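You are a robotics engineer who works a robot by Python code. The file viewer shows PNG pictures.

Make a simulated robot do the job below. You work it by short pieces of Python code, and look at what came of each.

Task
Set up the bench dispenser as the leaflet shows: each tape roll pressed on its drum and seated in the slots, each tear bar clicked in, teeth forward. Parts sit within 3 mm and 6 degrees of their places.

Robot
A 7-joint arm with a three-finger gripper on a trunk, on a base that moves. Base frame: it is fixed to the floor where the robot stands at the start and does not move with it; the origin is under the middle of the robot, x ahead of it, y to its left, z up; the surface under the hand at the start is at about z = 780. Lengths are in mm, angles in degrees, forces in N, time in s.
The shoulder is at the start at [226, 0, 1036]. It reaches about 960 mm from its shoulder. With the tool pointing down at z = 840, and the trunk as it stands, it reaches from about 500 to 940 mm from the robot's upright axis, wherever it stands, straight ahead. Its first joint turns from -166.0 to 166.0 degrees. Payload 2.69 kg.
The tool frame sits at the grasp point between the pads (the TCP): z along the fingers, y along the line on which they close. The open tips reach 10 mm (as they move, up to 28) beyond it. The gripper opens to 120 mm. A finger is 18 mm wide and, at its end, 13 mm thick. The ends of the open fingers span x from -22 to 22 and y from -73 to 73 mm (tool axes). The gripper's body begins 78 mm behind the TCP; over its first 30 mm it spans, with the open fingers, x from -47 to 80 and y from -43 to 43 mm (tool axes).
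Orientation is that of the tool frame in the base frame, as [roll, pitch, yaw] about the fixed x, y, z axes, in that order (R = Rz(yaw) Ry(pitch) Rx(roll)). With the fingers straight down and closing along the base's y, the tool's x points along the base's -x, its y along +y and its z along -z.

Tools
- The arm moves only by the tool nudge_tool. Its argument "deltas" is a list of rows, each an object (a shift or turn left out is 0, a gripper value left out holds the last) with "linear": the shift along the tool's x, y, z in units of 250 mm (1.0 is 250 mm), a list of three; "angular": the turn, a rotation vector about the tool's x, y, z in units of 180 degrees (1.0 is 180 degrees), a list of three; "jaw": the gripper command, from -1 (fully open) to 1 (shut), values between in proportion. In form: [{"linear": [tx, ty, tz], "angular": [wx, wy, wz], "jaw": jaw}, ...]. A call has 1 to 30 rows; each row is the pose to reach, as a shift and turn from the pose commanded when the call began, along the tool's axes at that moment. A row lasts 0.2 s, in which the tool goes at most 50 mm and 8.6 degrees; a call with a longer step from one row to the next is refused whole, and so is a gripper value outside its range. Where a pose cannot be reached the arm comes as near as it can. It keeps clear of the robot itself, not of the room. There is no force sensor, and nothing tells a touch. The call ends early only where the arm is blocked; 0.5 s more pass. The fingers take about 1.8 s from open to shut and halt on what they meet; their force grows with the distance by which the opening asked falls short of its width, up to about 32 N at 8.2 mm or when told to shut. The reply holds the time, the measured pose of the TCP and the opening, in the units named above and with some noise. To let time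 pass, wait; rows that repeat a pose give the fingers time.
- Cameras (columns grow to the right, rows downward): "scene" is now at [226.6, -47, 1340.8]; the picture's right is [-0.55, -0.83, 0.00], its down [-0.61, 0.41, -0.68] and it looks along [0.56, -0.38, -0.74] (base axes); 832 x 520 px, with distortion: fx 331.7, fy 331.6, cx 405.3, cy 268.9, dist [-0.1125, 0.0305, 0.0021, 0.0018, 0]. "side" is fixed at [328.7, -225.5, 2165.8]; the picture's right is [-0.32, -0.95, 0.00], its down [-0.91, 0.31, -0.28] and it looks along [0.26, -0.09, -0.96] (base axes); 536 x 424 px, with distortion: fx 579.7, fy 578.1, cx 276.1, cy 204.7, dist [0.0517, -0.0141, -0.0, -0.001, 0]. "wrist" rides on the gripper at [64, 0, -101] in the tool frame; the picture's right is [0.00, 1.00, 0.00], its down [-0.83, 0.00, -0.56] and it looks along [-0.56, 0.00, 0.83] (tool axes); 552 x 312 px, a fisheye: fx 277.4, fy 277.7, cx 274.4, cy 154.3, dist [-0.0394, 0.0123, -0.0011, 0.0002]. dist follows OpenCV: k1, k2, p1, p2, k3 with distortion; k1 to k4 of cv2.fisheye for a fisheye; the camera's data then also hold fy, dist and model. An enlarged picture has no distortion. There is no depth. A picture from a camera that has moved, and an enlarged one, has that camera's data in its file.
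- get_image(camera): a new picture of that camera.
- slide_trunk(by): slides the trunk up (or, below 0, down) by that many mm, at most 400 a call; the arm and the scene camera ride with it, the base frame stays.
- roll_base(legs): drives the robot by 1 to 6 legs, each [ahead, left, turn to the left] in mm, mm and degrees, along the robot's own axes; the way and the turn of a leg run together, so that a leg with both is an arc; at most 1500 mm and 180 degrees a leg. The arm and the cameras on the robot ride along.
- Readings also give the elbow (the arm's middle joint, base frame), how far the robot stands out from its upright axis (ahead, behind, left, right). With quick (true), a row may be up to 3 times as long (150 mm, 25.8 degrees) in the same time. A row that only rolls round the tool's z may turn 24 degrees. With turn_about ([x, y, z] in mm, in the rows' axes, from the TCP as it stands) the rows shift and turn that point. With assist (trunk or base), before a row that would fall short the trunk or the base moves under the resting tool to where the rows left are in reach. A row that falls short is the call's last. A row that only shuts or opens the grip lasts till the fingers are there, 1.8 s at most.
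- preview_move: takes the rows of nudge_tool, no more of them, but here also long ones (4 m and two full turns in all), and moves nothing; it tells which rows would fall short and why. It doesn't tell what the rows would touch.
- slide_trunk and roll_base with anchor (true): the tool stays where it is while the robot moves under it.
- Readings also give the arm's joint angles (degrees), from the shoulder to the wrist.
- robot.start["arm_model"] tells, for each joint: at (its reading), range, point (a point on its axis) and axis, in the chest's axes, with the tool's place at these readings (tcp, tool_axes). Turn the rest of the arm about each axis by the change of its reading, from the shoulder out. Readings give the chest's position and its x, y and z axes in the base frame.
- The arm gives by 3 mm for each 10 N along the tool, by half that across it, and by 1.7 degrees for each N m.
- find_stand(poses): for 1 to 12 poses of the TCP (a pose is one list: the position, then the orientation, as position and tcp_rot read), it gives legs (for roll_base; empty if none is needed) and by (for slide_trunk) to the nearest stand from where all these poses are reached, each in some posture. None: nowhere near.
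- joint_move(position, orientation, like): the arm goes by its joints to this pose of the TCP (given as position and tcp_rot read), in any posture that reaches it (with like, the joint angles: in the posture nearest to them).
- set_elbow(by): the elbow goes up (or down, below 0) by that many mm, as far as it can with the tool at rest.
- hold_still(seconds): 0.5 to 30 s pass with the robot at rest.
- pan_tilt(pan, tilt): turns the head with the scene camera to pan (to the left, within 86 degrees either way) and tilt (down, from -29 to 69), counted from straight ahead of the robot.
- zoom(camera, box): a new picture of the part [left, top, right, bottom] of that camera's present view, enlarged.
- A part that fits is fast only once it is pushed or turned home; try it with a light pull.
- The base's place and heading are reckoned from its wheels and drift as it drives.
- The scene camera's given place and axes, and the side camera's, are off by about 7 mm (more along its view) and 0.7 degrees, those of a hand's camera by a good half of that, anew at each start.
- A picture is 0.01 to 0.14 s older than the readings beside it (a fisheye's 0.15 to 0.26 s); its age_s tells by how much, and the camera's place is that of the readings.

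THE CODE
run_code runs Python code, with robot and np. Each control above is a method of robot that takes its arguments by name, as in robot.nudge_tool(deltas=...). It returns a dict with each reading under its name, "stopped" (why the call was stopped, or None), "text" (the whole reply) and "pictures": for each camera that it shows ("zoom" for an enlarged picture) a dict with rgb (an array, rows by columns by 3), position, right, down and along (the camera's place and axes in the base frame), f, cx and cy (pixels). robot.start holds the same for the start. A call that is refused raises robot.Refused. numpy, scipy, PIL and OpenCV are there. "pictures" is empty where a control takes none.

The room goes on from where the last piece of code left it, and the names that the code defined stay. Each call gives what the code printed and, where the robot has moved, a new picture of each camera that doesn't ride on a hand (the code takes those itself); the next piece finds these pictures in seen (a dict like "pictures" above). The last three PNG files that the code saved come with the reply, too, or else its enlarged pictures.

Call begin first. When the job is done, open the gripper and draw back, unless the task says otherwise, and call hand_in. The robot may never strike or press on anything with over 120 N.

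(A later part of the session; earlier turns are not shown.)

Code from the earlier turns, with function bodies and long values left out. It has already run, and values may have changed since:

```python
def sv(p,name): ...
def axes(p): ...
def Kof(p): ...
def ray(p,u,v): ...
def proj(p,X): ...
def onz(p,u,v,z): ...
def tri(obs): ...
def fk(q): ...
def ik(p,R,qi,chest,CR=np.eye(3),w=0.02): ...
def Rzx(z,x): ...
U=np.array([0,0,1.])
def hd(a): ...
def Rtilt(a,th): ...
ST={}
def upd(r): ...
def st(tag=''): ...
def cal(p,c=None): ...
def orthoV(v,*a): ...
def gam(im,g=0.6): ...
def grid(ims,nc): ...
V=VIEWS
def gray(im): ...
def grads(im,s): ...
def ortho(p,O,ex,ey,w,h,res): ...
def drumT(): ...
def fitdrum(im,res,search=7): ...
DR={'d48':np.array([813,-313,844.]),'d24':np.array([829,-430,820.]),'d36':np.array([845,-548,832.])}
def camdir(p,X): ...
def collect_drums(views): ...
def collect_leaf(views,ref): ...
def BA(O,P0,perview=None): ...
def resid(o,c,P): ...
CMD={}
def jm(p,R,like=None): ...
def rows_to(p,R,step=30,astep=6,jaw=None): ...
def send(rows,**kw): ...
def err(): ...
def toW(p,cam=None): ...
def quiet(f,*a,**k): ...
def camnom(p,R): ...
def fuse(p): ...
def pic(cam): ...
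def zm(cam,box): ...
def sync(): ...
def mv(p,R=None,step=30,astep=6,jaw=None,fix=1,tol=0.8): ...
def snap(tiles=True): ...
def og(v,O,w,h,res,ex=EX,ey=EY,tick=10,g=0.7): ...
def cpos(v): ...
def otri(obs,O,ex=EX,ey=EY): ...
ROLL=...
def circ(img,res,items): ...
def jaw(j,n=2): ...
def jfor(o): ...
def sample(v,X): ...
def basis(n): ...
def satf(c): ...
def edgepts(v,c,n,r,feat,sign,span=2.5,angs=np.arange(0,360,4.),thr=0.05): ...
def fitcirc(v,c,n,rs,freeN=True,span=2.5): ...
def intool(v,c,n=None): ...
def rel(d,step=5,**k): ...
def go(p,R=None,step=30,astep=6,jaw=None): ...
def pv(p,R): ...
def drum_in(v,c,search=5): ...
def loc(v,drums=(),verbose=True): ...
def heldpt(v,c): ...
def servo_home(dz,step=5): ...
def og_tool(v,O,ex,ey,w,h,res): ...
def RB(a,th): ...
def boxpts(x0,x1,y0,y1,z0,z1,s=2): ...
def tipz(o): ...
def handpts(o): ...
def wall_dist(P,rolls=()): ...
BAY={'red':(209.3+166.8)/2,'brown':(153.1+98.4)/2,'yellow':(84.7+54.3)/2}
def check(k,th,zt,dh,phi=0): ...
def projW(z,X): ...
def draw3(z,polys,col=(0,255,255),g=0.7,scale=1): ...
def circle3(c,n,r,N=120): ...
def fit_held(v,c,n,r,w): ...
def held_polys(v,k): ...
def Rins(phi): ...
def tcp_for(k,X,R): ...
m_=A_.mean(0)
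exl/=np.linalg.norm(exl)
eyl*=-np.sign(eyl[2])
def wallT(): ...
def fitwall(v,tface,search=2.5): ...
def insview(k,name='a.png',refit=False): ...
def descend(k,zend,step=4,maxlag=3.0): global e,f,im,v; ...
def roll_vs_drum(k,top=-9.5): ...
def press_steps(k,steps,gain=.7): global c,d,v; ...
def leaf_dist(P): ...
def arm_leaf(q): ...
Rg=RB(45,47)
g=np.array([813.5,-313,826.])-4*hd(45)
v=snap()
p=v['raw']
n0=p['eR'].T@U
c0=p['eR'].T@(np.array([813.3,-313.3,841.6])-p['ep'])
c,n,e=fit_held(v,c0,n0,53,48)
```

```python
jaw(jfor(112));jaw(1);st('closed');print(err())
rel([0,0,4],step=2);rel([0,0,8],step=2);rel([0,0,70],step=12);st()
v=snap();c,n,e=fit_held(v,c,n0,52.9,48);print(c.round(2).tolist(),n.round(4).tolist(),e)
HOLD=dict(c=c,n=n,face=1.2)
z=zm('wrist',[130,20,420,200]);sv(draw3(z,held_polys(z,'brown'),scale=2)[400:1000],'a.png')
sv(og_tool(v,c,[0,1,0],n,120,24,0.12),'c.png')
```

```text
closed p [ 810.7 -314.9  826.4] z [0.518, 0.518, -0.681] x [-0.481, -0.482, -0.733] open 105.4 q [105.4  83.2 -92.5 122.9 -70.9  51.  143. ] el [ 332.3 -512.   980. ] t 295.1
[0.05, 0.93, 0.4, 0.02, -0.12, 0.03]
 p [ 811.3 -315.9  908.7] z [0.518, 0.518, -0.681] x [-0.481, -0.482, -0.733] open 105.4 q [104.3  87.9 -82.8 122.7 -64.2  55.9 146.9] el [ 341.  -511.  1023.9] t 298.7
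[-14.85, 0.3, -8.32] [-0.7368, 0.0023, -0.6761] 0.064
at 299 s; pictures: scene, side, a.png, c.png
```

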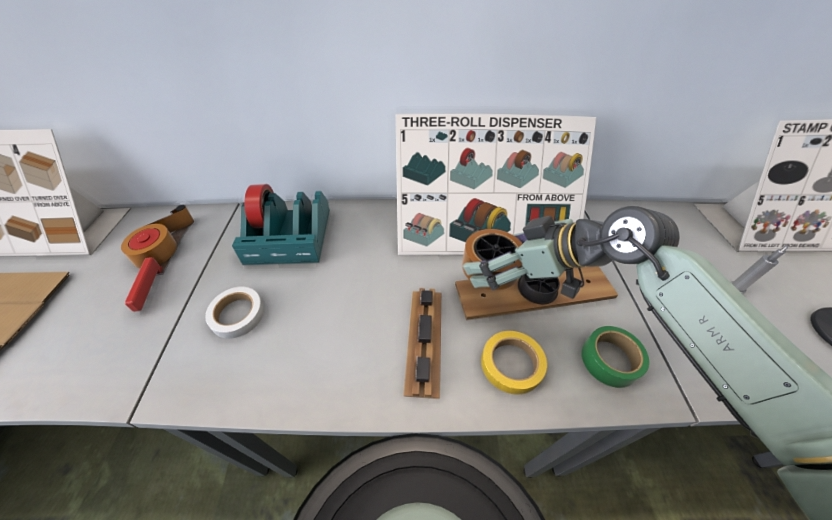

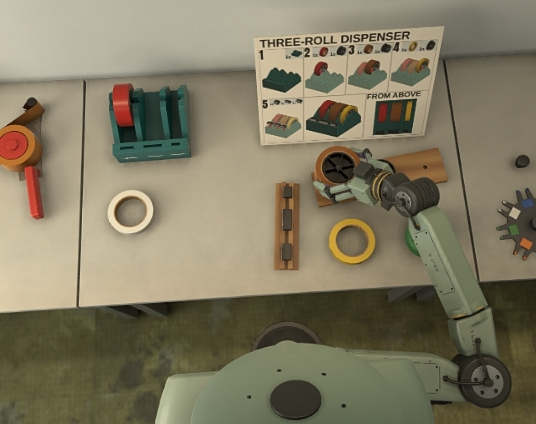

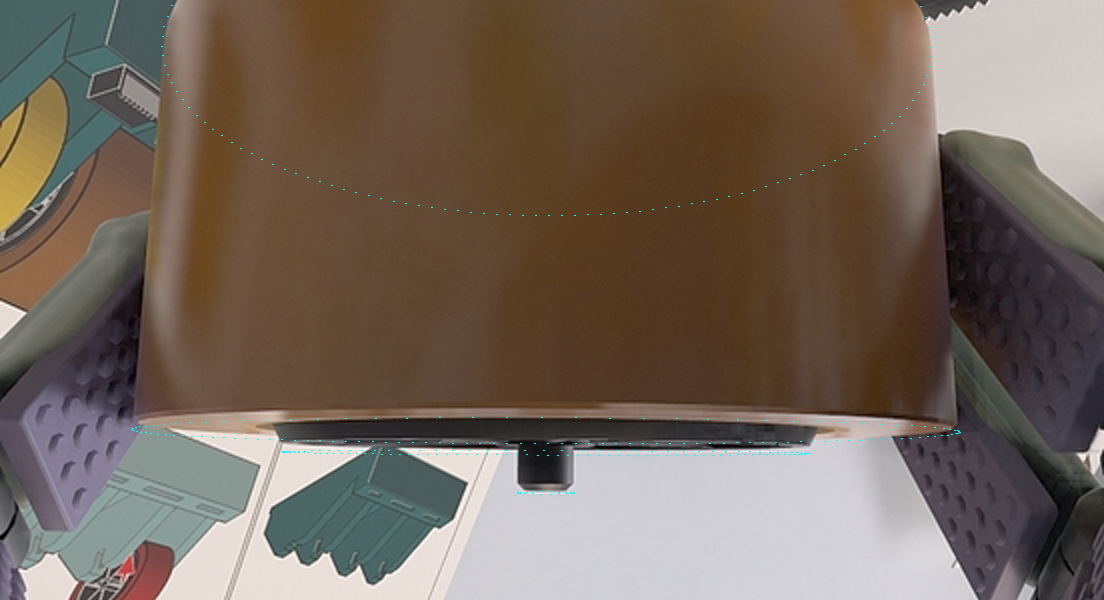

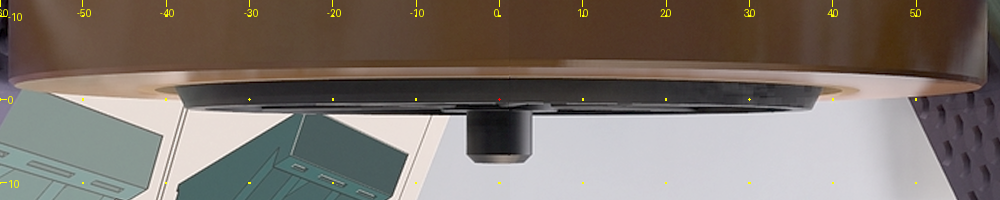

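```python
HOLD['n']=np.array([-.734,.0015,-.679]);HOLD['n']/=np.linalg.norm(HOLD['n'])
sync()
go([790,-345,990],Rtilt(-100,-15),step=25);st()
go([790,-250,1020],Rtilt(-10,0),step=25)
go([880,40,1020],Rtilt(80,10),step=25);st()
Ri=Rins(3)
mv(tcp_for('brown',[1045.5,BAY['brown']-1,975],Ri),Ri,step=20);st();print(arm_leaf(ST['q']))
mv(tcp_for('brown',[1045.5,BAY['brown']-1,936],Ri),Ri,step=12);st();print(arm_leaf(ST['q']))
v,f,e,im=insview('brown',refit=True);sv(v['raw'],'b.png');sv(zm('scene',[200,110,420,270]),'c.png')
```

```text
p [ 788.3 -344.9  989.7] z [0.039, 0.258, -0.965] x [-0.169, -0.951, -0.261] open 105.4 q [ 88.7 107.4 -74.4 105.2 -55.7  92.1 121.7] el [ 436.  -495.  1144.7] t 301.3
 p [ 879.3   42.1 1020.8] z [0.029, 0.173, -0.985] x [0.171, 0.97, 0.175] open 105.4 q [ 28.9 103.2 -69.1  92.5 -72.9  99.9 -11.2] el [ 715.7 -298.7 1122.8] t 308.6
 p [1044.2  116.9  979.2] z [0.032, 0.682, -0.731] x [-0.035, 0.732, 0.681] open 105.4 q [ 16.3  88.1 -64.1  59.  -74.5  80.8 -49. ] el [ 753.1 -229.3 1031.9] t 311.7
(122, array([ 751.4, -230.7, 1030.8]), array([1037.1,  -43.8, 1150.4]))
 p [1043.8  114.3  939.4] z [0.036, 0.681, -0.732] x [-0.04, 0.733, 0.679] open 105.4 q [ 17.9  84.6 -65.8  62.1 -76.1  78.  -49.8] el [ 748.4 -238.  1009.2] t 313.6
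(104, array([ 748.9, -240. , 1007.8]), array([1035.1,  -45. , 1112.1]))
in hand [-14.92, 0.26, -8.09] [-0.7384, -0.0, -0.6744] 0.087
axle z 936.3 cmd-z 0.3 | need back 0.48 right -0.55 | wall fit [-0.48, 1.24, -0.0, 0.13] 0.94 | axis [0.007, -1.0, -0.001]
at 314 s; pictures: scene, side, a.png, b.png, c.png
```

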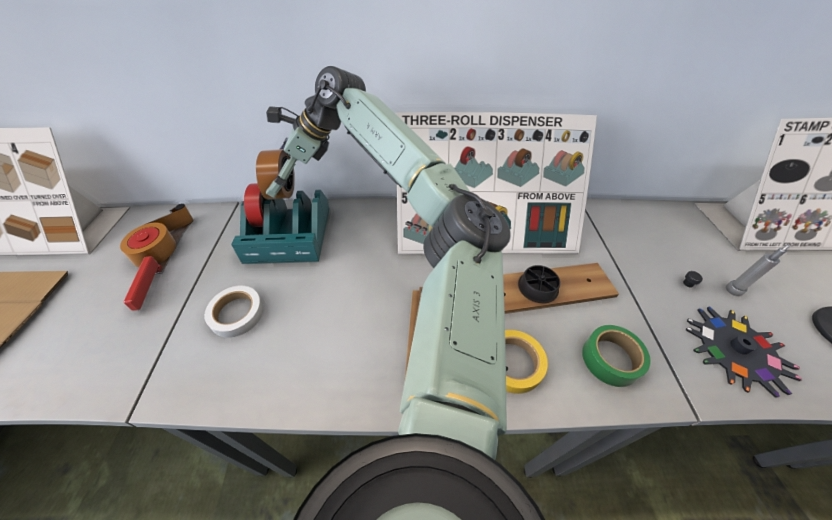

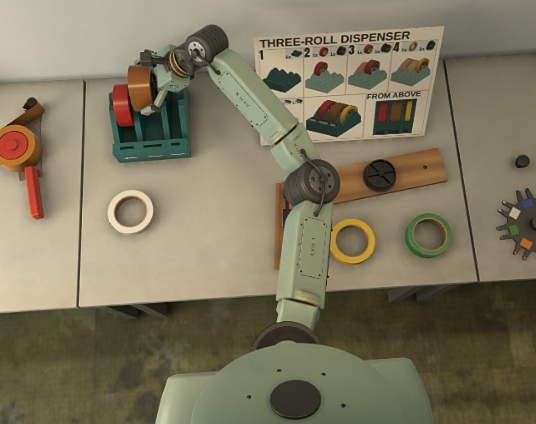

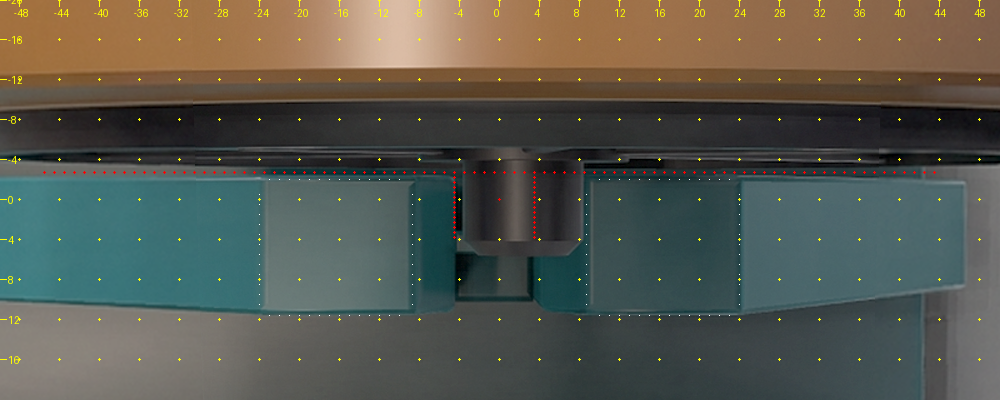

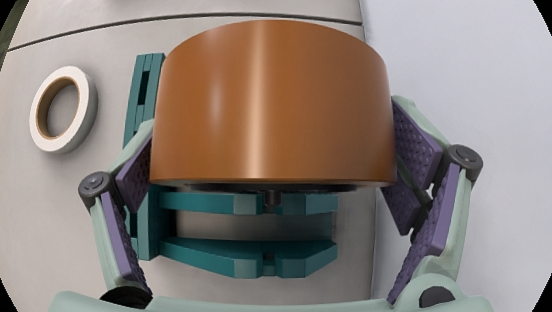

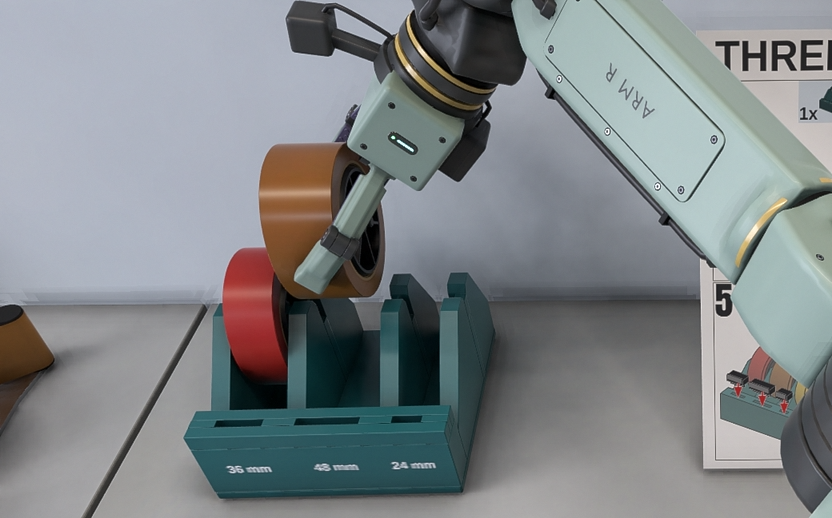

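```python
descend('brown',881,step=4)
print(arm_leaf(ST['q']))
sv(zm('scene',[220,130,440,280]),'b.png')
```

```text
axle z 931.9 cmd-z -0.1 | need back -0.00 right 0.17 | wall fit [0.02, 1.17, -0.18, 0.06] 0.95 | axis [0.007, -1.0, -0.001]
axle z 928.0 cmd-z 0.0 | need back 0.45 right -0.32 | wall fit [-0.32, 1.29, -0.14, 0.06] 0.96 | axis [0.006, -1.0, -0.001]
axle z 924.1 cmd-z 0.1 | need back -0.67 right -1.24 | wall fit [-0.54, 1.21, -0.12, -0.07] 0.96 | axis [0.007, -1.0, -0.001]
axle z 920.0 cmd-z -0.0 | need back 0.53 right 0.16 | wall fit [0.02, -0.15, -0.12, 0.07] 0.98 | axis [0.006, -1.0, -0.002]
axle z 916.4 cmd-z 0.4 | need back -0.96 right -0.19 | wall fit [0.04, 0.33, -0.09, 0.15] 0.98 | axis [0.006, -1.0, -0.001]
axle z 912.7 cmd-z 0.7 | need back -0.50 right 0.48 | wall fit [0.32, 0.92, -0.03, 0.09] 0.98 | axis [0.007, -1.0, -0.001]
axle z 908.3 cmd-z 0.3 | need back 0.75 right 0.31 | wall fit [0.49, 1.58, -0.03, 0.1] 0.98 | axis [0.007, -1.0, -0.001]
axle z 903.3 cmd-z -0.7 | need back -0.34 right 0.05 | wall fit [-0.21, 2.0, -0.06, 0.1] 0.99 | axis [0.006, -1.0, -0.001]
axle z 900.0 cmd-z 0.0 | need back -0.03 right -0.39 | wall fit [0.26, 0.13, -0.03, 0.15] 0.99 | axis [0.007, -1.0, -0.001]
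axle z 895.6 cmd-z -0.4 | need back 0.68 right -0.37 | wall fit [0.02, -0.01, -0.13, 0.16] 0.99 | axis [0.007, -1.0, -0.001]
axle z 892.6 cmd-z 0.6 | need back -0.11 right 1.12 | wall fit [-0.64, 0.88, -0.11, 0.11] 0.99 | axis [0.007, -1.0, -0.001]
axle z 889.4 cmd-z 1.4 | need back 0.84 right -0.21 | wall fit [-0.01, 0.24, -0.07, 0.08] 0.99 | axis [0.007, -1.0, -0.002]
axle z 883.7 cmd-z -0.3 | need back -0.68 right -0.20 | wall fit [-0.63, 0.36, -0.05, 0.14] 0.99 | axis [0.006, -1.0, -0.001]
axle z 880.4 cmd-z -0.6 | need back -1.05 right 0.35 | wall fit [-0.47, 0.58, -0.1, 0.14] 1.00 | axis [0.007, -1.0, -0.001]
(85, array([ 745.1, -243.4,  978.4]), array([1036.9,  -44.7, 1057.3]))
at 334 s; pictures: scene, side, a.png, b.png
```

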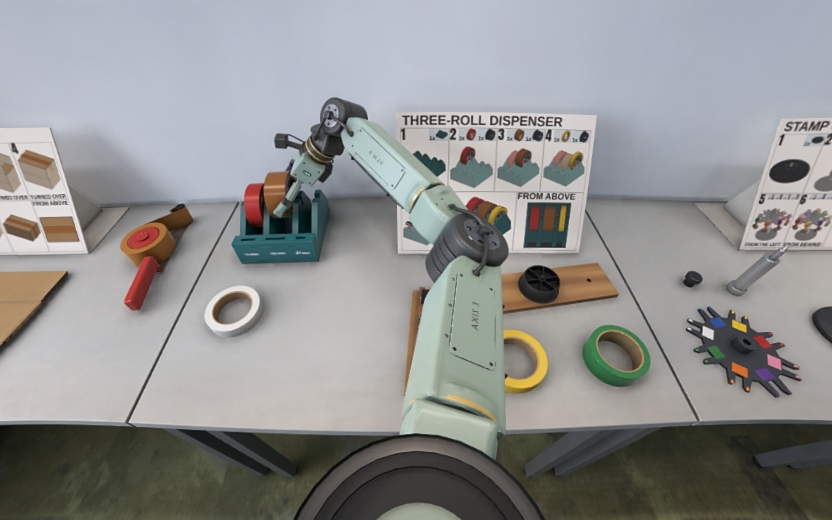

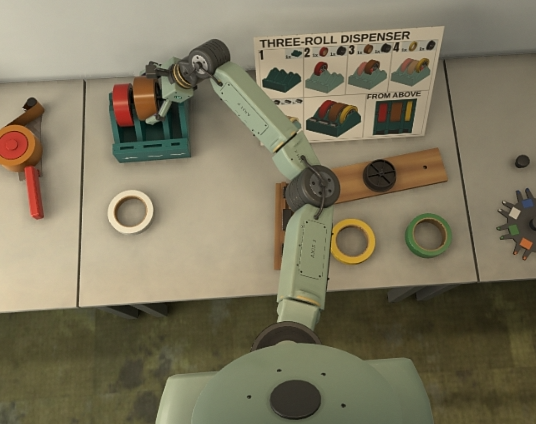

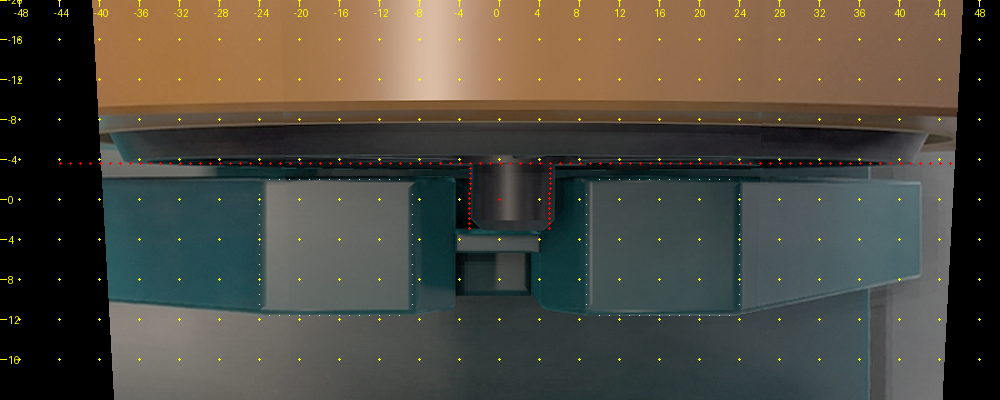

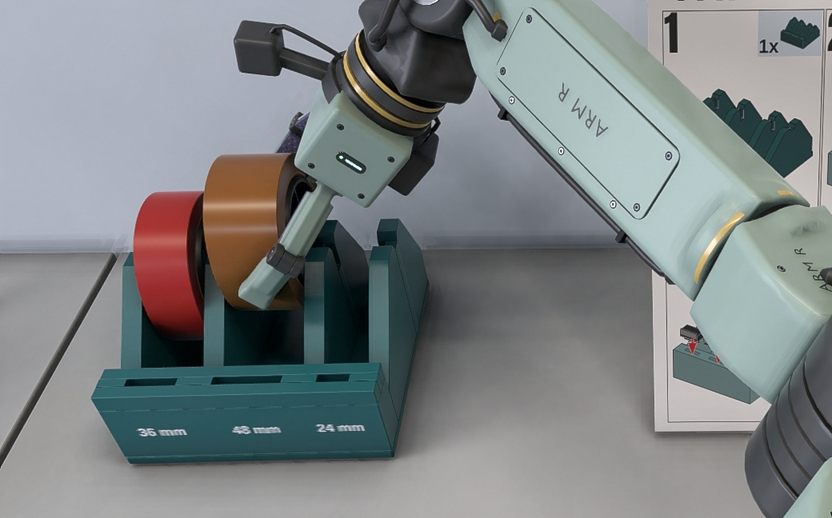

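```python
descend('brown',851,step=3)
print(arm_leaf(ST['q']))
sv(zm('scene',[220,130,440,280]),'b.png')
```

```text
axle z 877.9 cmd-z -0.1 | need back 0.86 right -0.00 | wall fit [-0.6, 1.52, -0.09, 0.19] 1.00 | axis [0.006, -1.0, -0.002]
axle z 875.2 cmd-z 0.2 | need back 0.33 right -0.45 | wall fit [0.34, 0.85, -0.09, 0.03] 0.99 | axis [0.007, -1.0, -0.001]
axle z 872.0 cmd-z -0.0 | need back -0.62 right 0.95 | wall fit [-0.4, 0.6, -0.12, 0.17] 0.99 | axis [0.006, -1.0, -0.002]
axle z 869.3 cmd-z 0.3 | need back -0.71 right -0.48 | wall fit [-0.2, 0.53, -0.08, 0.02] 0.99 | axis [0.006, -1.0, -0.002]
axle z 866.7 cmd-z 0.7 | need back 0.39 right -0.09 | wall fit [-0.06, 0.78, -0.02, 0.21] 0.99 | axis [0.006, -1.0, -0.001]
axle z 862.9 cmd-z -0.1 | need back -0.01 right 0.49 | wall fit [-0.38, 1.22, -0.08, 0.19] 0.99 | axis [0.005, -1.0, -0.001]
axle z 858.8 cmd-z -1.2 | need back -0.31 right 0.77 | wall fit [-0.26, 1.09, -0.23, -0.01] 0.99 | axis [0.006, -1.0, -0.001]
axle z 856.1 cmd-z -0.9 | need back 0.50 right -0.42 | wall fit [0.63, 0.55, -0.22, 0.17] 0.99 | axis [0.006, -1.0, -0.001]
axle z 854.2 cmd-z 0.2 | need back -0.50 right -0.56 | wall fit [-0.41, 0.21, -0.06, 0.03] 0.99 | axis [0.006, -1.0, -0.001]
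axle z 853.6 cmd-z 2.6 | need back 0.44 right -0.40 | wall fit [-0.12, 0.51, -0.19, 0.19] 0.99 | axis [0.005, -1.0, -0.002]
(78, array([ 741.7, -246. ,  963.7]), array([1035. ,  -45. , 1030.3]))
at 346 s; pictures: scene, side, a.png, b.png
```

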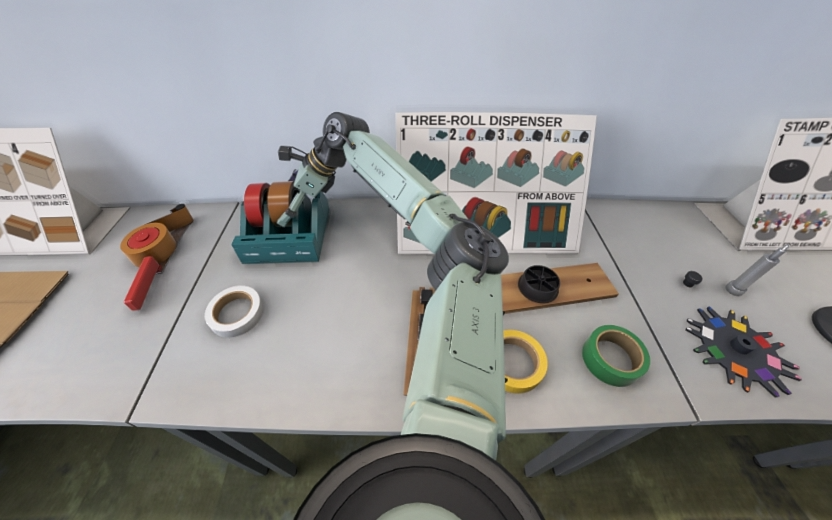

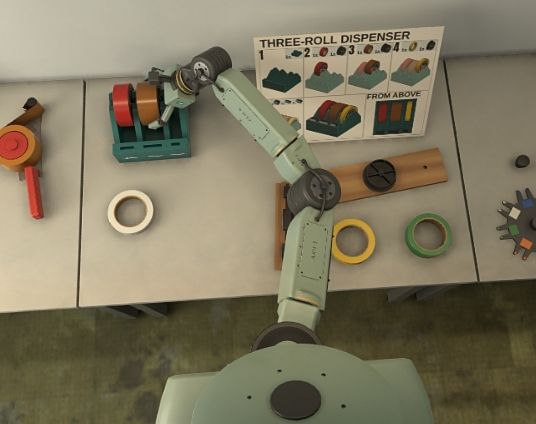

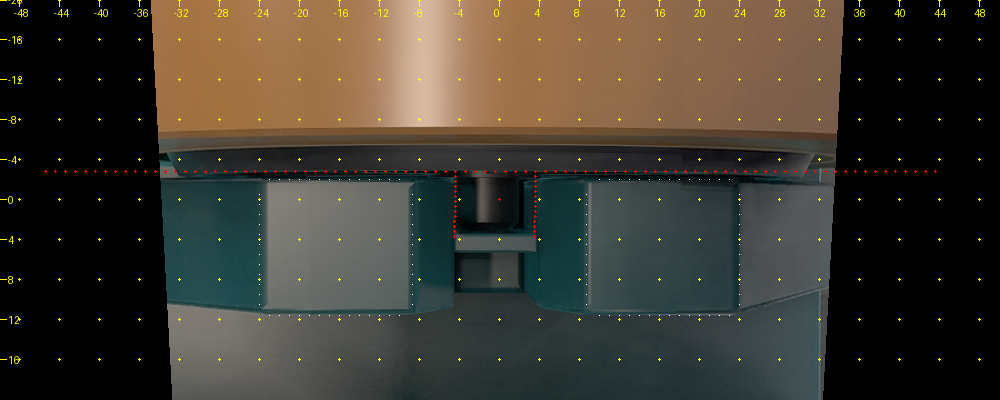

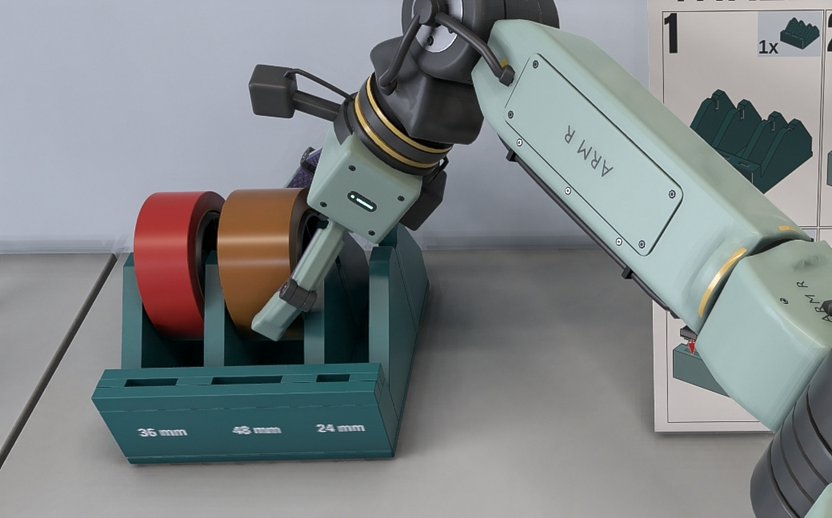

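```python
rel([0,0,2]);jaw(-1);sync();go(CMD['p']+[0,-2,20],step=7);go(CMD['p']+[0,-5,85],step=20);st()
v=snap();sv(v['raw'],'c.png')
go([900,20,1020],Rtilt(98,10));go([720,-300,960],Rtilt(98,0));mv([668.2,-342,850],Rtilt(98,0));st()
v=snap()
sv(circ(og(v,ROLL['yellow']['c'],140,140,0.25),0.25,[(0,0,55),(0,0,41)]),'a.png')
print(fitcirc(v,ROLL['yellow']['c'],U,[(41.1,satf,1)]))
sv(zm('scene',[215,160,335,270]),'b.png')
```

```text
p [1045.3  107.3  960.7] z [0.038, 0.681, -0.732] x [-0.04, 0.733, 0.679] open 119.8 q [ 17.8  85.7 -63.9  61.1 -76.2  80.1 -49.7] el [ 750.5 -238.3 1018.4] t 349.8
 p [ 669.6 -341.9  848.8] z [0.002, -0.003, -1.0] x [-0.134, 0.991, -0.003] open 119.8 q [102.3  94.2 -81.1 136.5 -81.   93.2 -63.5] el [ 351.9 -515.6 1059.3] t 357.0
(array([ 668.4, -341.6,  803. ]), array([-0.,  0.,  1.]), (92, 0.005))
at 357 s; pictures: scene, side, c.png, a.png, b.png
```

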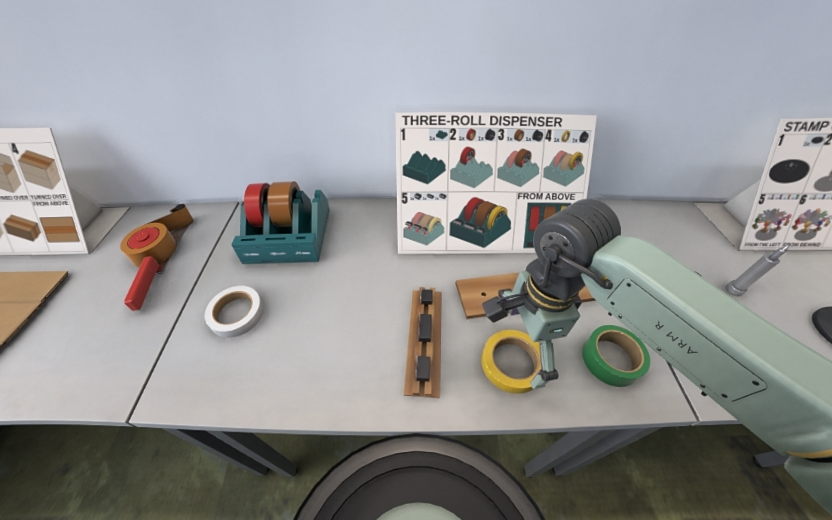

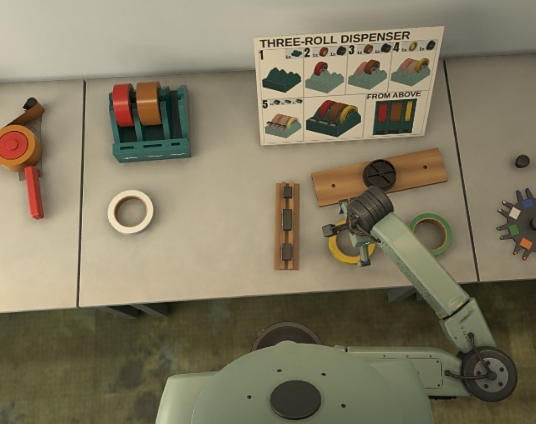

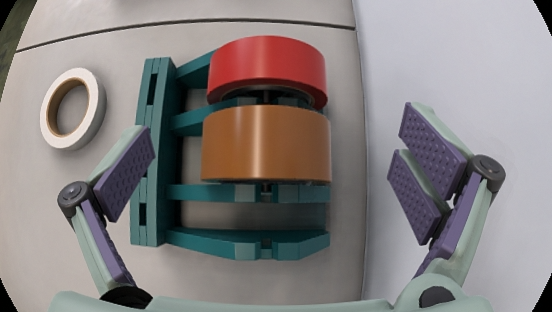

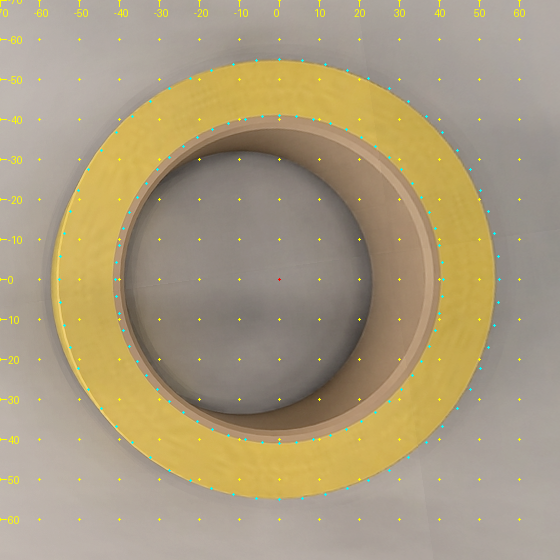

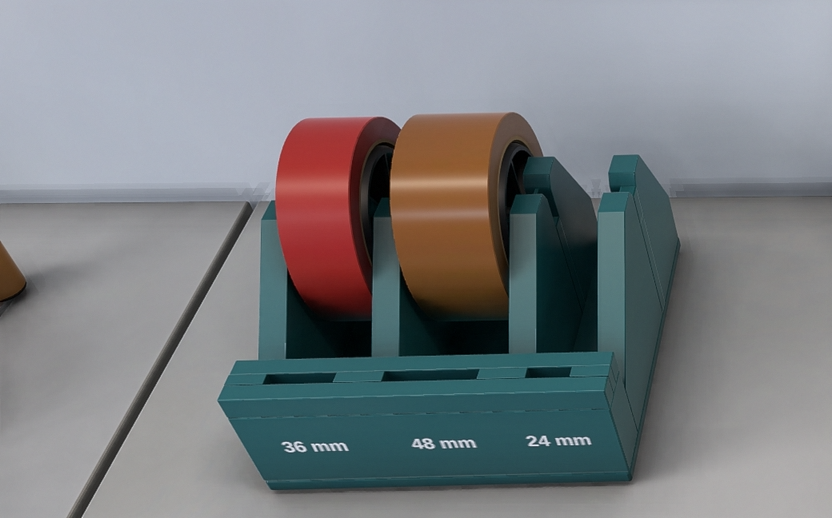

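```python
mv([668.3,-341.7,822],tol=.6);mv([668.3,-341.7,810],step=6,tol=.6);mv([668.3,-341.7,799],step=6);st()
jaw(jfor(115));jaw(1);st('closed')
sync();go([668.3,-341.7,830],step=12);go([720,-370,890],step=25);go([828.6,-429.8,890]);mv([828.6,-429.8,852]);st()
v,c,d=roll_vs_drum('d24',-4.5)
sv(v['raw'],'a.png');sv(zm('scene',[480,215,620,325]),'b.png')
```

```text
p [ 669.3 -343.   799.5] z [0.001, -0.005, -1.0] x [-0.136, 0.991, -0.005] open 119.8 q [102.5  91.3 -89.1 137.3 -88.6  89.8 -63.4] el [ 350.1 -516.4 1037. ] t 361.2
closed p [ 669.3 -343.1  799.8] z [0.001, -0.005, -1.0] x [-0.136, 0.991, -0.005] open 109.6 q [102.5  91.3 -89.  137.3 -88.6  89.8 -63.4] el [ 351.6 -514.4 1037.9] t 363.3
 p [ 830.2 -429.2  852.3] z [-0.001, -0.004, -1.0] x [-0.136, 0.991, -0.003] open 109.6 q [ 82.2  95.4 -85.7 100.5 -84.   93.3 -79.6] el [ 477.7 -507.9 1064.8] t 368.6
roll [ 831.  -428.2  856.3] [0.002, -0.006, 1.0] in tool [ 0.3  0.2 -4. ] drum [ 829.6 -430.1  819.1] 0.53 0.76 diff [-1.44, -1.94, -37.23] lag [2.2 1.3 0.3]
at 369 s; pictures: scene, side, a.png, b.png
```

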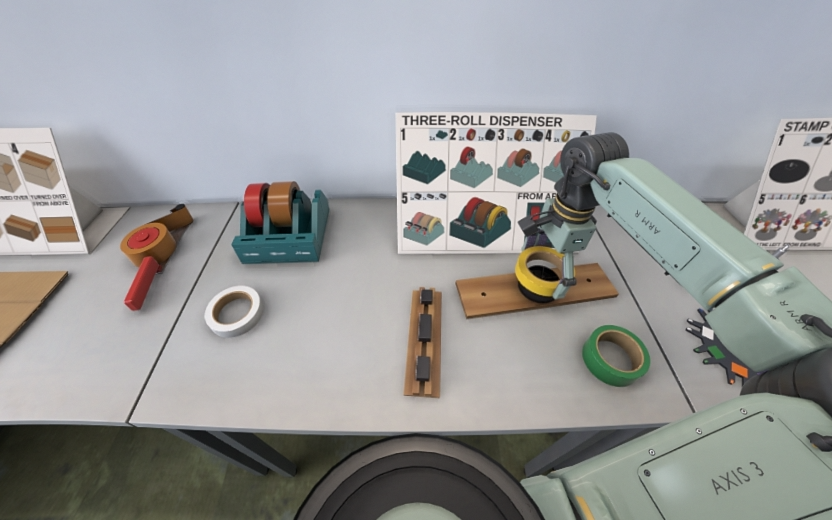

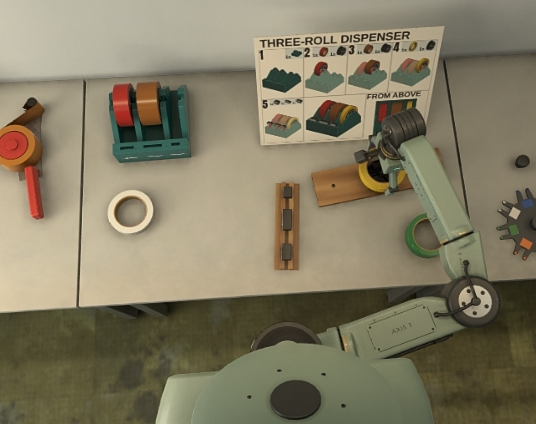

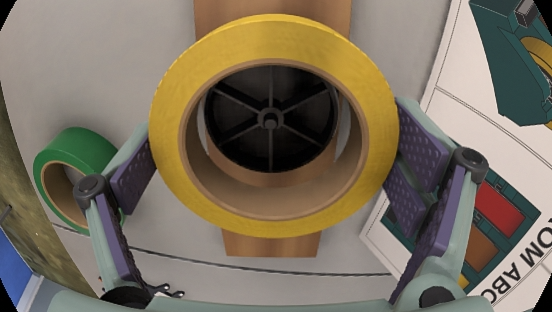

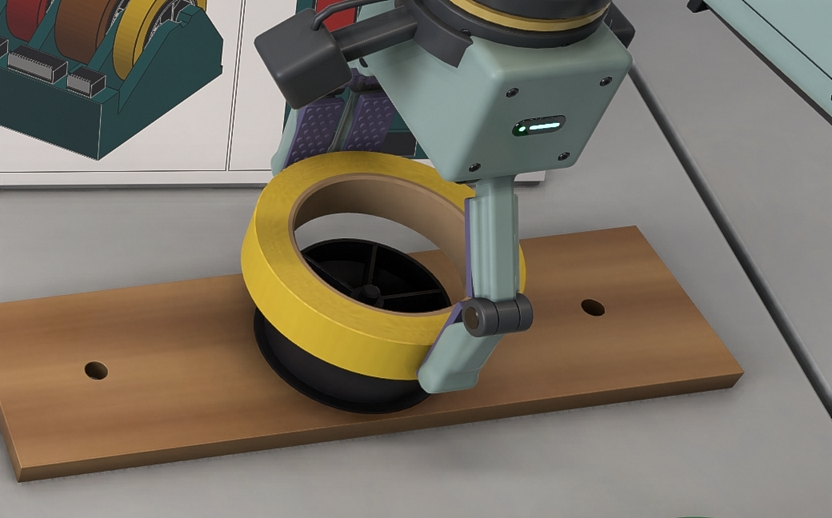

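```python
def press_steps(k,steps,gain=.7,top=-4):
    global v,c,d
    for dz in steps:
        e=np.clip(d-c,-2,2);rel([e[0]*gain,e[1]*gain,-dz],step=3 if dz<8 else 6);v,c,d=roll_vs_drum(k,top)
        if v['raw']['ep'][2]-CMD['p'][2]>7: print('LAG');break
press_steps('d24',[6,4,3,4,5,6,5,4])
for dz in (3,3,3,2):
    rel([0,0,-dz],step=1.5);v,c,d=roll_vs_drum('d24',-4.5)
sv(v['raw'],'a.png');sv(zm('scene',[490,235,610,325]),'b.png')
```

```text
roll [ 830.1 -430.2  850. ] [0.002, -0.008, 1.0] in tool [ 0.3  0.2 -4.1] drum [ 828.5 -429.3  819.1] 0.36 0.75 diff [-1.58, 0.9, -30.97] lag [ 2.3  0.6 -0. ]
roll [ 829.9 -429.7  846. ] [0.001, -0.007, 1.0] in tool [ 0.3  0.2 -4. ] drum [ 829.2 -429.9  819.1] 0.54 0.79 diff [-0.69, -0.21, -26.93] lag [ 3.2  0.6 -0. ]
roll [ 828.5 -430.3  843.1] [0.002, -0.006, 1.0] in tool [ 0.3  0.2 -4. ] drum [ 829.6 -430.1  819.1] 0.49 0.79 diff [1.11, 0.26, -24.06] lag [2.3 0.  0.1]
roll [ 829.  -429.4  839.1] [0.001, -0.007, 1.0] in tool [ 0.2  0.2 -4. ] drum [ 829.1 -429.7  819.1] 0.41 0.81 diff [0.07, -0.35, -20.04] lag [2.  0.8 0.1]
roll [ 828.4 -428.8  834.2] [0.001, -0.007, 1.0] in tool [ 0.3  0.2 -4. ] drum [ 829.  -429.2  819.1] 0.65 0.78 diff [0.6, -0.39, -15.16] lag [1.4 1.6 0.2]
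roll [ 829.8 -429.6  828.2] [0.002, -0.007, 1.0] in tool [ 0.3  0.2 -4. ] drum [ 829.4 -430.1  819.1] 0.64 0.74 diff [-0.41, -0.44, -9.1] lag [2.3 1.1 0.1]
roll [ 830.3 -429.3  823.6] [0.002, -0.008, 1.0] in tool [ 0.3  0.2 -4.1] drum [ 830.3 -429.5  819.1] 0.54 0.76 diff [-0.04, -0.25, -4.54] lag [3.2 1.7 0.6]
roll [ 830.9 -430.   820.2] [0.003, -0.007, 1.0] in tool [ 0.3  0.2 -4. ] drum [ 830.8 -430.4  819.1] 0.59 0.78 diff [-0.03, -0.36, -1.1] lag [3.7 1.2 1.1]
roll [ 830.3 -429.   818.2] [0.001, -0.004, 1.0] in tool [ 0.3  0.2 -4.1] drum [ 830.4 -429.5  819.1] 0.66 0.78 diff [0.11, -0.53, 0.83] lag [3.2 2.2 2.2]
off by [3.6 1.8 5.1]
roll [ 830.3 -429.1  818.2] [0.0, -0.004, 1.0] in tool [ 0.3  0.2 -4. ] drum [ 830.4 -429.7  819.1] 0.66 0.78 diff [0.11, -0.53, 0.85] lag [3.2 2.  5.2]
off by [3.6 1.8 8.1]
roll [ 830.3 -429.2  818.2] [0.001, -0.003, 1.0] in tool [ 0.3  0.2 -4. ] drum [ 830.4 -429.7  819.1] 0.66 0.78 diff [0.1, -0.5, 0.9] lag [3.2 2.  8.1]
off by [ 3.6  1.7 10. ]
roll [ 831.  -429.3  817.6] [0.001, -0.004, 1.0] in tool [ 0.3  0.3 -4.2] drum [ 831.  -429.5  819.1] 0.44 0.78 diff [0.04, -0.14, 1.44] lag [3.8 1.8 9.5]
at 384 s; pictures: scene, side, a.png, b.png
```

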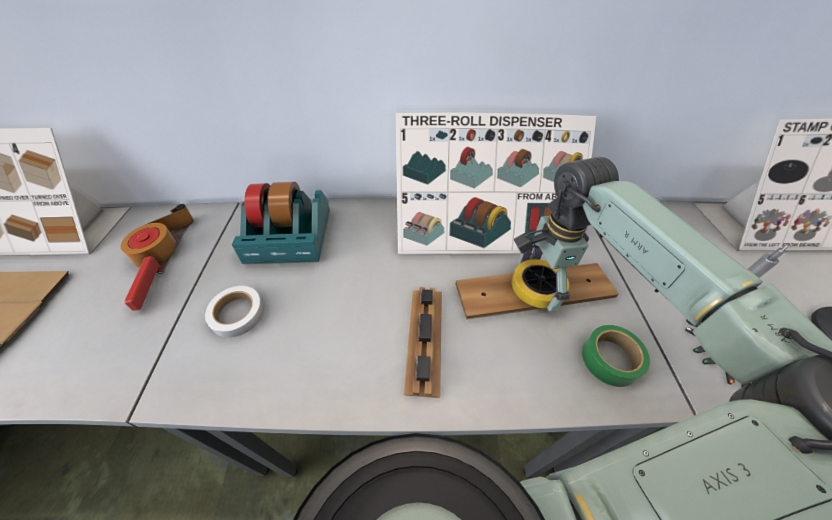

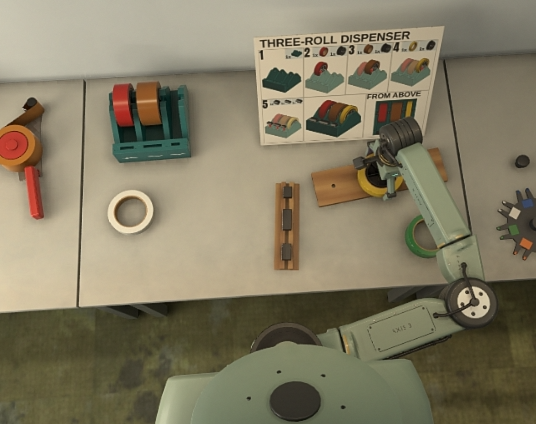

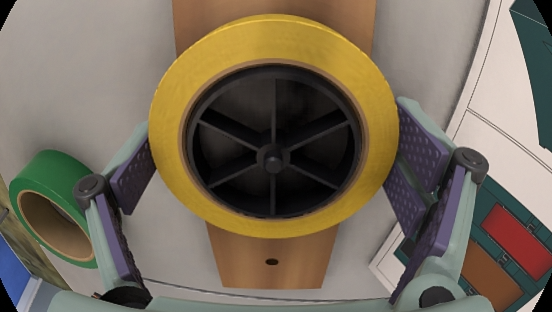

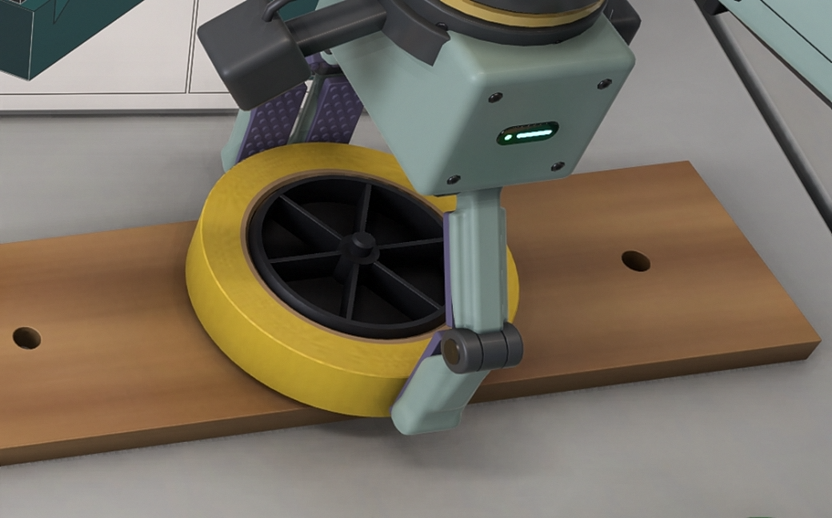

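```python
rel([0,0,9.5],step=3);v,c,d=roll_vs_drum('d24',-4.3)
rel([0,0,3],step=1);v,c,d=roll_vs_drum('d24',-4.3)
rel([-0.5,0,-3.5],step=1);v,c,d=roll_vs_drum('d24',-4.3)
jaw(-1);sync();go(CMD['p']+[0,0,30],step=10);go(CMD['p']+[0,0,70],step=25);st()
v=snap();print(drum_in(v,DR['d24']+[1,0,0]))
ul=-eyl;TL=m_+exl*(-215-(m_-[0,-350,0])@exl*0)*0
# leaflet plane picture around its top-left corner
O_=m_+ul*((1058-m_[2])/ul[2]);O_=O_+exl*((-135-O_[1])/exl[1]);print(O_,ul)
cands=[w for w in V if 'z' in w and len(w['z'])>=6 and orthoV(w,O_,exl,eyl,40,40,4)[1].mean()>.99]
print(len(cands),[i for i,w in enumerate(V) if any(w is c_ for c_ in cands)])
sv(grid([og(w,O_,80,80,0.4,ex=exl,ey=eyl) for w in cands[:15]],5),'a.png')
pts=fk(ST['q'])[2]@ST['CR'].T+ST['chest'];W_=ST['p']-235*ST['R'][:,2]
z=zm('side',[370,90,450,170]);sv(og(z,W_,200,200,0.3),'b.png');print(W_,pts[5],ST['q'])
```

```text
roll [ 831.1 -429.3  817.7] [0.003, -0.005, 1.0] in tool [ 0.3  0.3 -4.2] drum [ 831.1 -429.5  819.1] 0.44 0.78 diff [0.05, -0.17, 1.36] lag [3.9 1.8 0.1]
roll [ 829.8 -430.   820. ] [0.005, -0.005, 1.0] in tool [ 0.3  0.3 -4.1] drum [ 830.  -431.7  819.1] 1.3 0.78 diff [0.22, -1.75, -0.97] lag [ 2.6  1.2 -0.6]
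roll [ 829.  -429.7  817.8] [0.002, -0.006, 1.0] in tool [ 0.3  0.3 -4.2] drum [ 829.1 -430.   819.1] 0.48 0.78 diff [0.05, -0.23, 1.27] lag [2.3 1.4 0.7]
 p [ 830.1 -430.   913. ] z [0.0, -0.003, -1.0] x [-0.136, 0.991, -0.003] open 120.2 q [ 82.1 100.1 -81.   98.4 -78.8  97.2 -80.4] el [ 476.5 -500.9 1094.6] t 391.6
(array([ 829.1, -430.2,  819.7]), np.float64(0.8007236149468719))
[1095.1 -135.  1056. ] [0.5 0.  0.9]
8 [63, 64, 65, 66, 67, 95, 96, 97]
[ 829.8 -429.3 1148.1] [ 827.9 -430.2 1148.2] [ 82.1 100.1 -81.1  98.3 -78.8  97.3 -80.4]
at 392 s; pictures: scene, side, a.png, b.png
```

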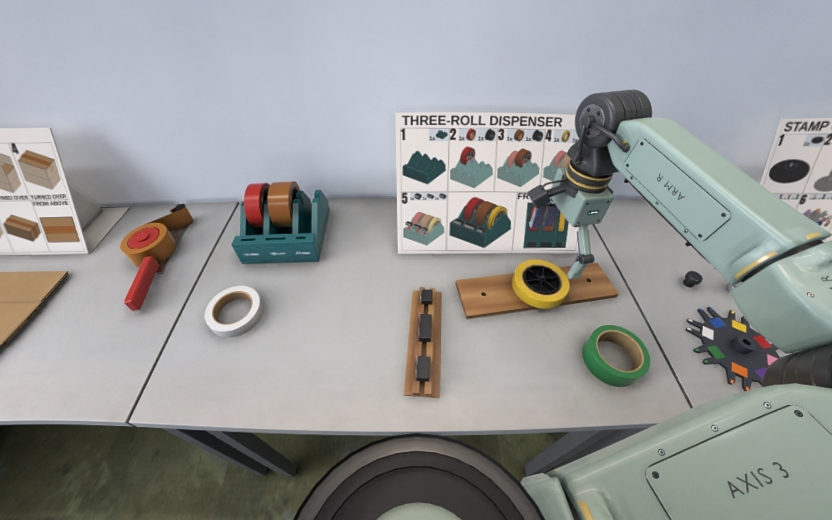

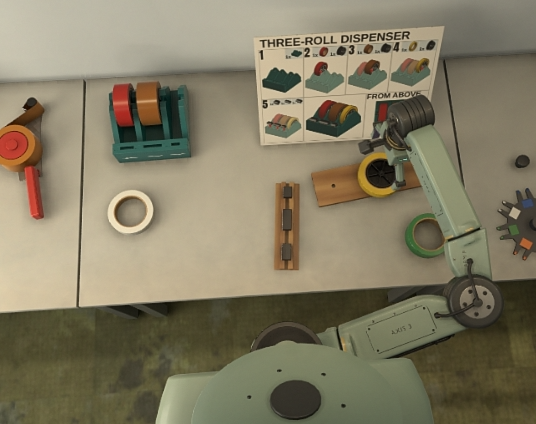

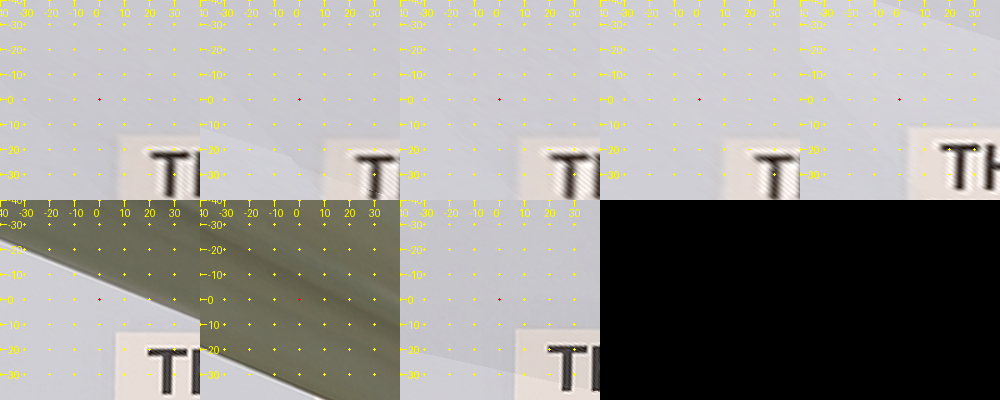

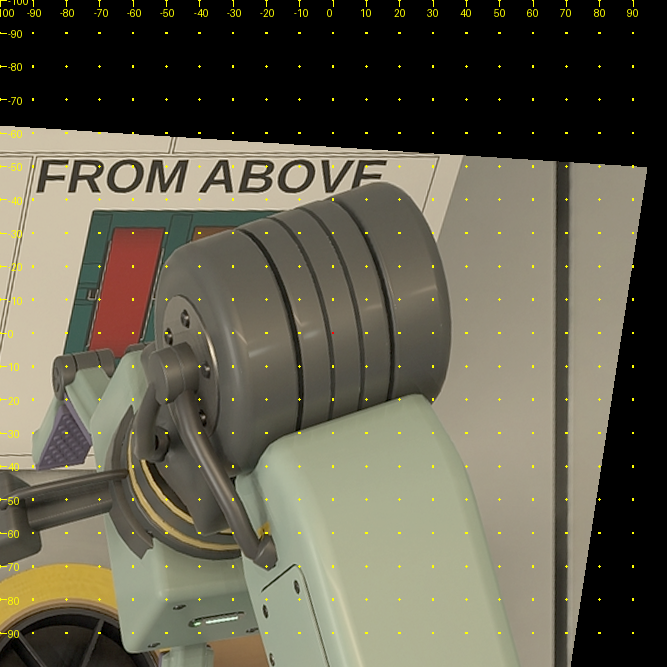

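```python
def leaf_dist(P):
    ul=np.array([1089-936,0,1046-783.]);L=np.linalg.norm(ul);ul/=L
    d=P-[936,0,783];s=np.clip(d@ul,0,L);t=np.clip(P[:,1],-562,-139)
    return np.linalg.norm(P-(np.array([936,0,783])+s[:,None]*ul+np.c_[0*t,t,0*t]),axis=1).min()
for zt in (810,812):
    for dh in (4,6): print(zt,dh,check('yellow',51,zt,dh,0),'|',check('yellow',51,zt,dh,-2))
DR['d24']=np.array([829,-430,819.4])
Rg=RB(85,51);g=np.array([829,-430,811.])-5*hd(85)
q,e=ik(g,Rg,np.array([86,92,-100,70,-30,80,70.]),ST['chest'],ST['CR']);print(q,e,arm_leaf(q))
go([800,-430,960],Rtilt(0,0),astep=8);go([800,-440,960],Rtilt(-60,0),astep=8);st()
pv(g+[0,0,70]-25*hd(85),Rg)
mv(g+[0,0,70]-25*hd(85),Rg);st()
mv(g+[0,0,35],Rg,step=15);v=snap();print(drum_in(v,DR['d24']));st()
sv(v['raw'],'a.png');sv(zm('scene',[480,195,700,335]),'b.png')
```

```text
810 4 det 1 pick low F 784.0 B 802.6 | front 3.5 back 2.4 body 50.0 | det 1 pick low F 784.0 B 802.6 | front 2.5 back 3.8 body 49.0
810 6 det 1 pick low F 784.0 B 802.6 | front 4.7 back 3.4 body 51.6 | det 1 pick low F 784.0 B 802.6 | front 3.6 back 4.7 body 50.6
812 4 det 1 pick low F 786.0 B 804.6 | front 2.2 back 1.2 body 51.2 | det 1 pick low F 786.0 B 804.6 | front 1.0 back 2.8 body 50.3
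812 6 det 1 pick low F 786.0 B 804.6 | front 3.3 back 2.3 body 52.8 | det 1 pick low F 786.0 B 804.6 | front 2.2 back 3.9 body 51.8
[  82.2   93.3 -105.4   72.   -31.4   86.9   75. ] 0.0008127217165951189 (169, array([ 476.6, -509.7, 1038.9]), array([ 812.6, -617.2,  959.1]))
 p [ 801.8 -440.5  960.1] z [-0.003, -0.002, -1.0] x [0.498, -0.867, -0.0] open 120.2 q [ 87.4 111.2 -83.   98.9 -67.9  93.4  73.1] el [ 444.9 -488.1 1160.6] t 397.1
every row is in reach
 p [ 826.5 -458.8  882.9] z [0.063, 0.774, -0.631] x [-0.054, -0.628, -0.776] open 120.2 q [ 83.1  89.2 -88.3  67.9 -40.8  99.2  84.1] el [ 477.3 -509.9 1024.8] t 400.1
(array([ 827.3, -429.9,  820.3]), np.float64(0.8121796995586682))
 p [ 827.4 -432.8  846.9] z [0.071, 0.773, -0.631] x [-0.059, -0.628, -0.776] open 120.2 q [ 84.4  86.4 -90.2  73.7 -42.7  93.8  85.4] el [ 467.9 -509.2 1003.9] t 402.0
at 402 s; pictures: scene, side, a.png, b.png
```

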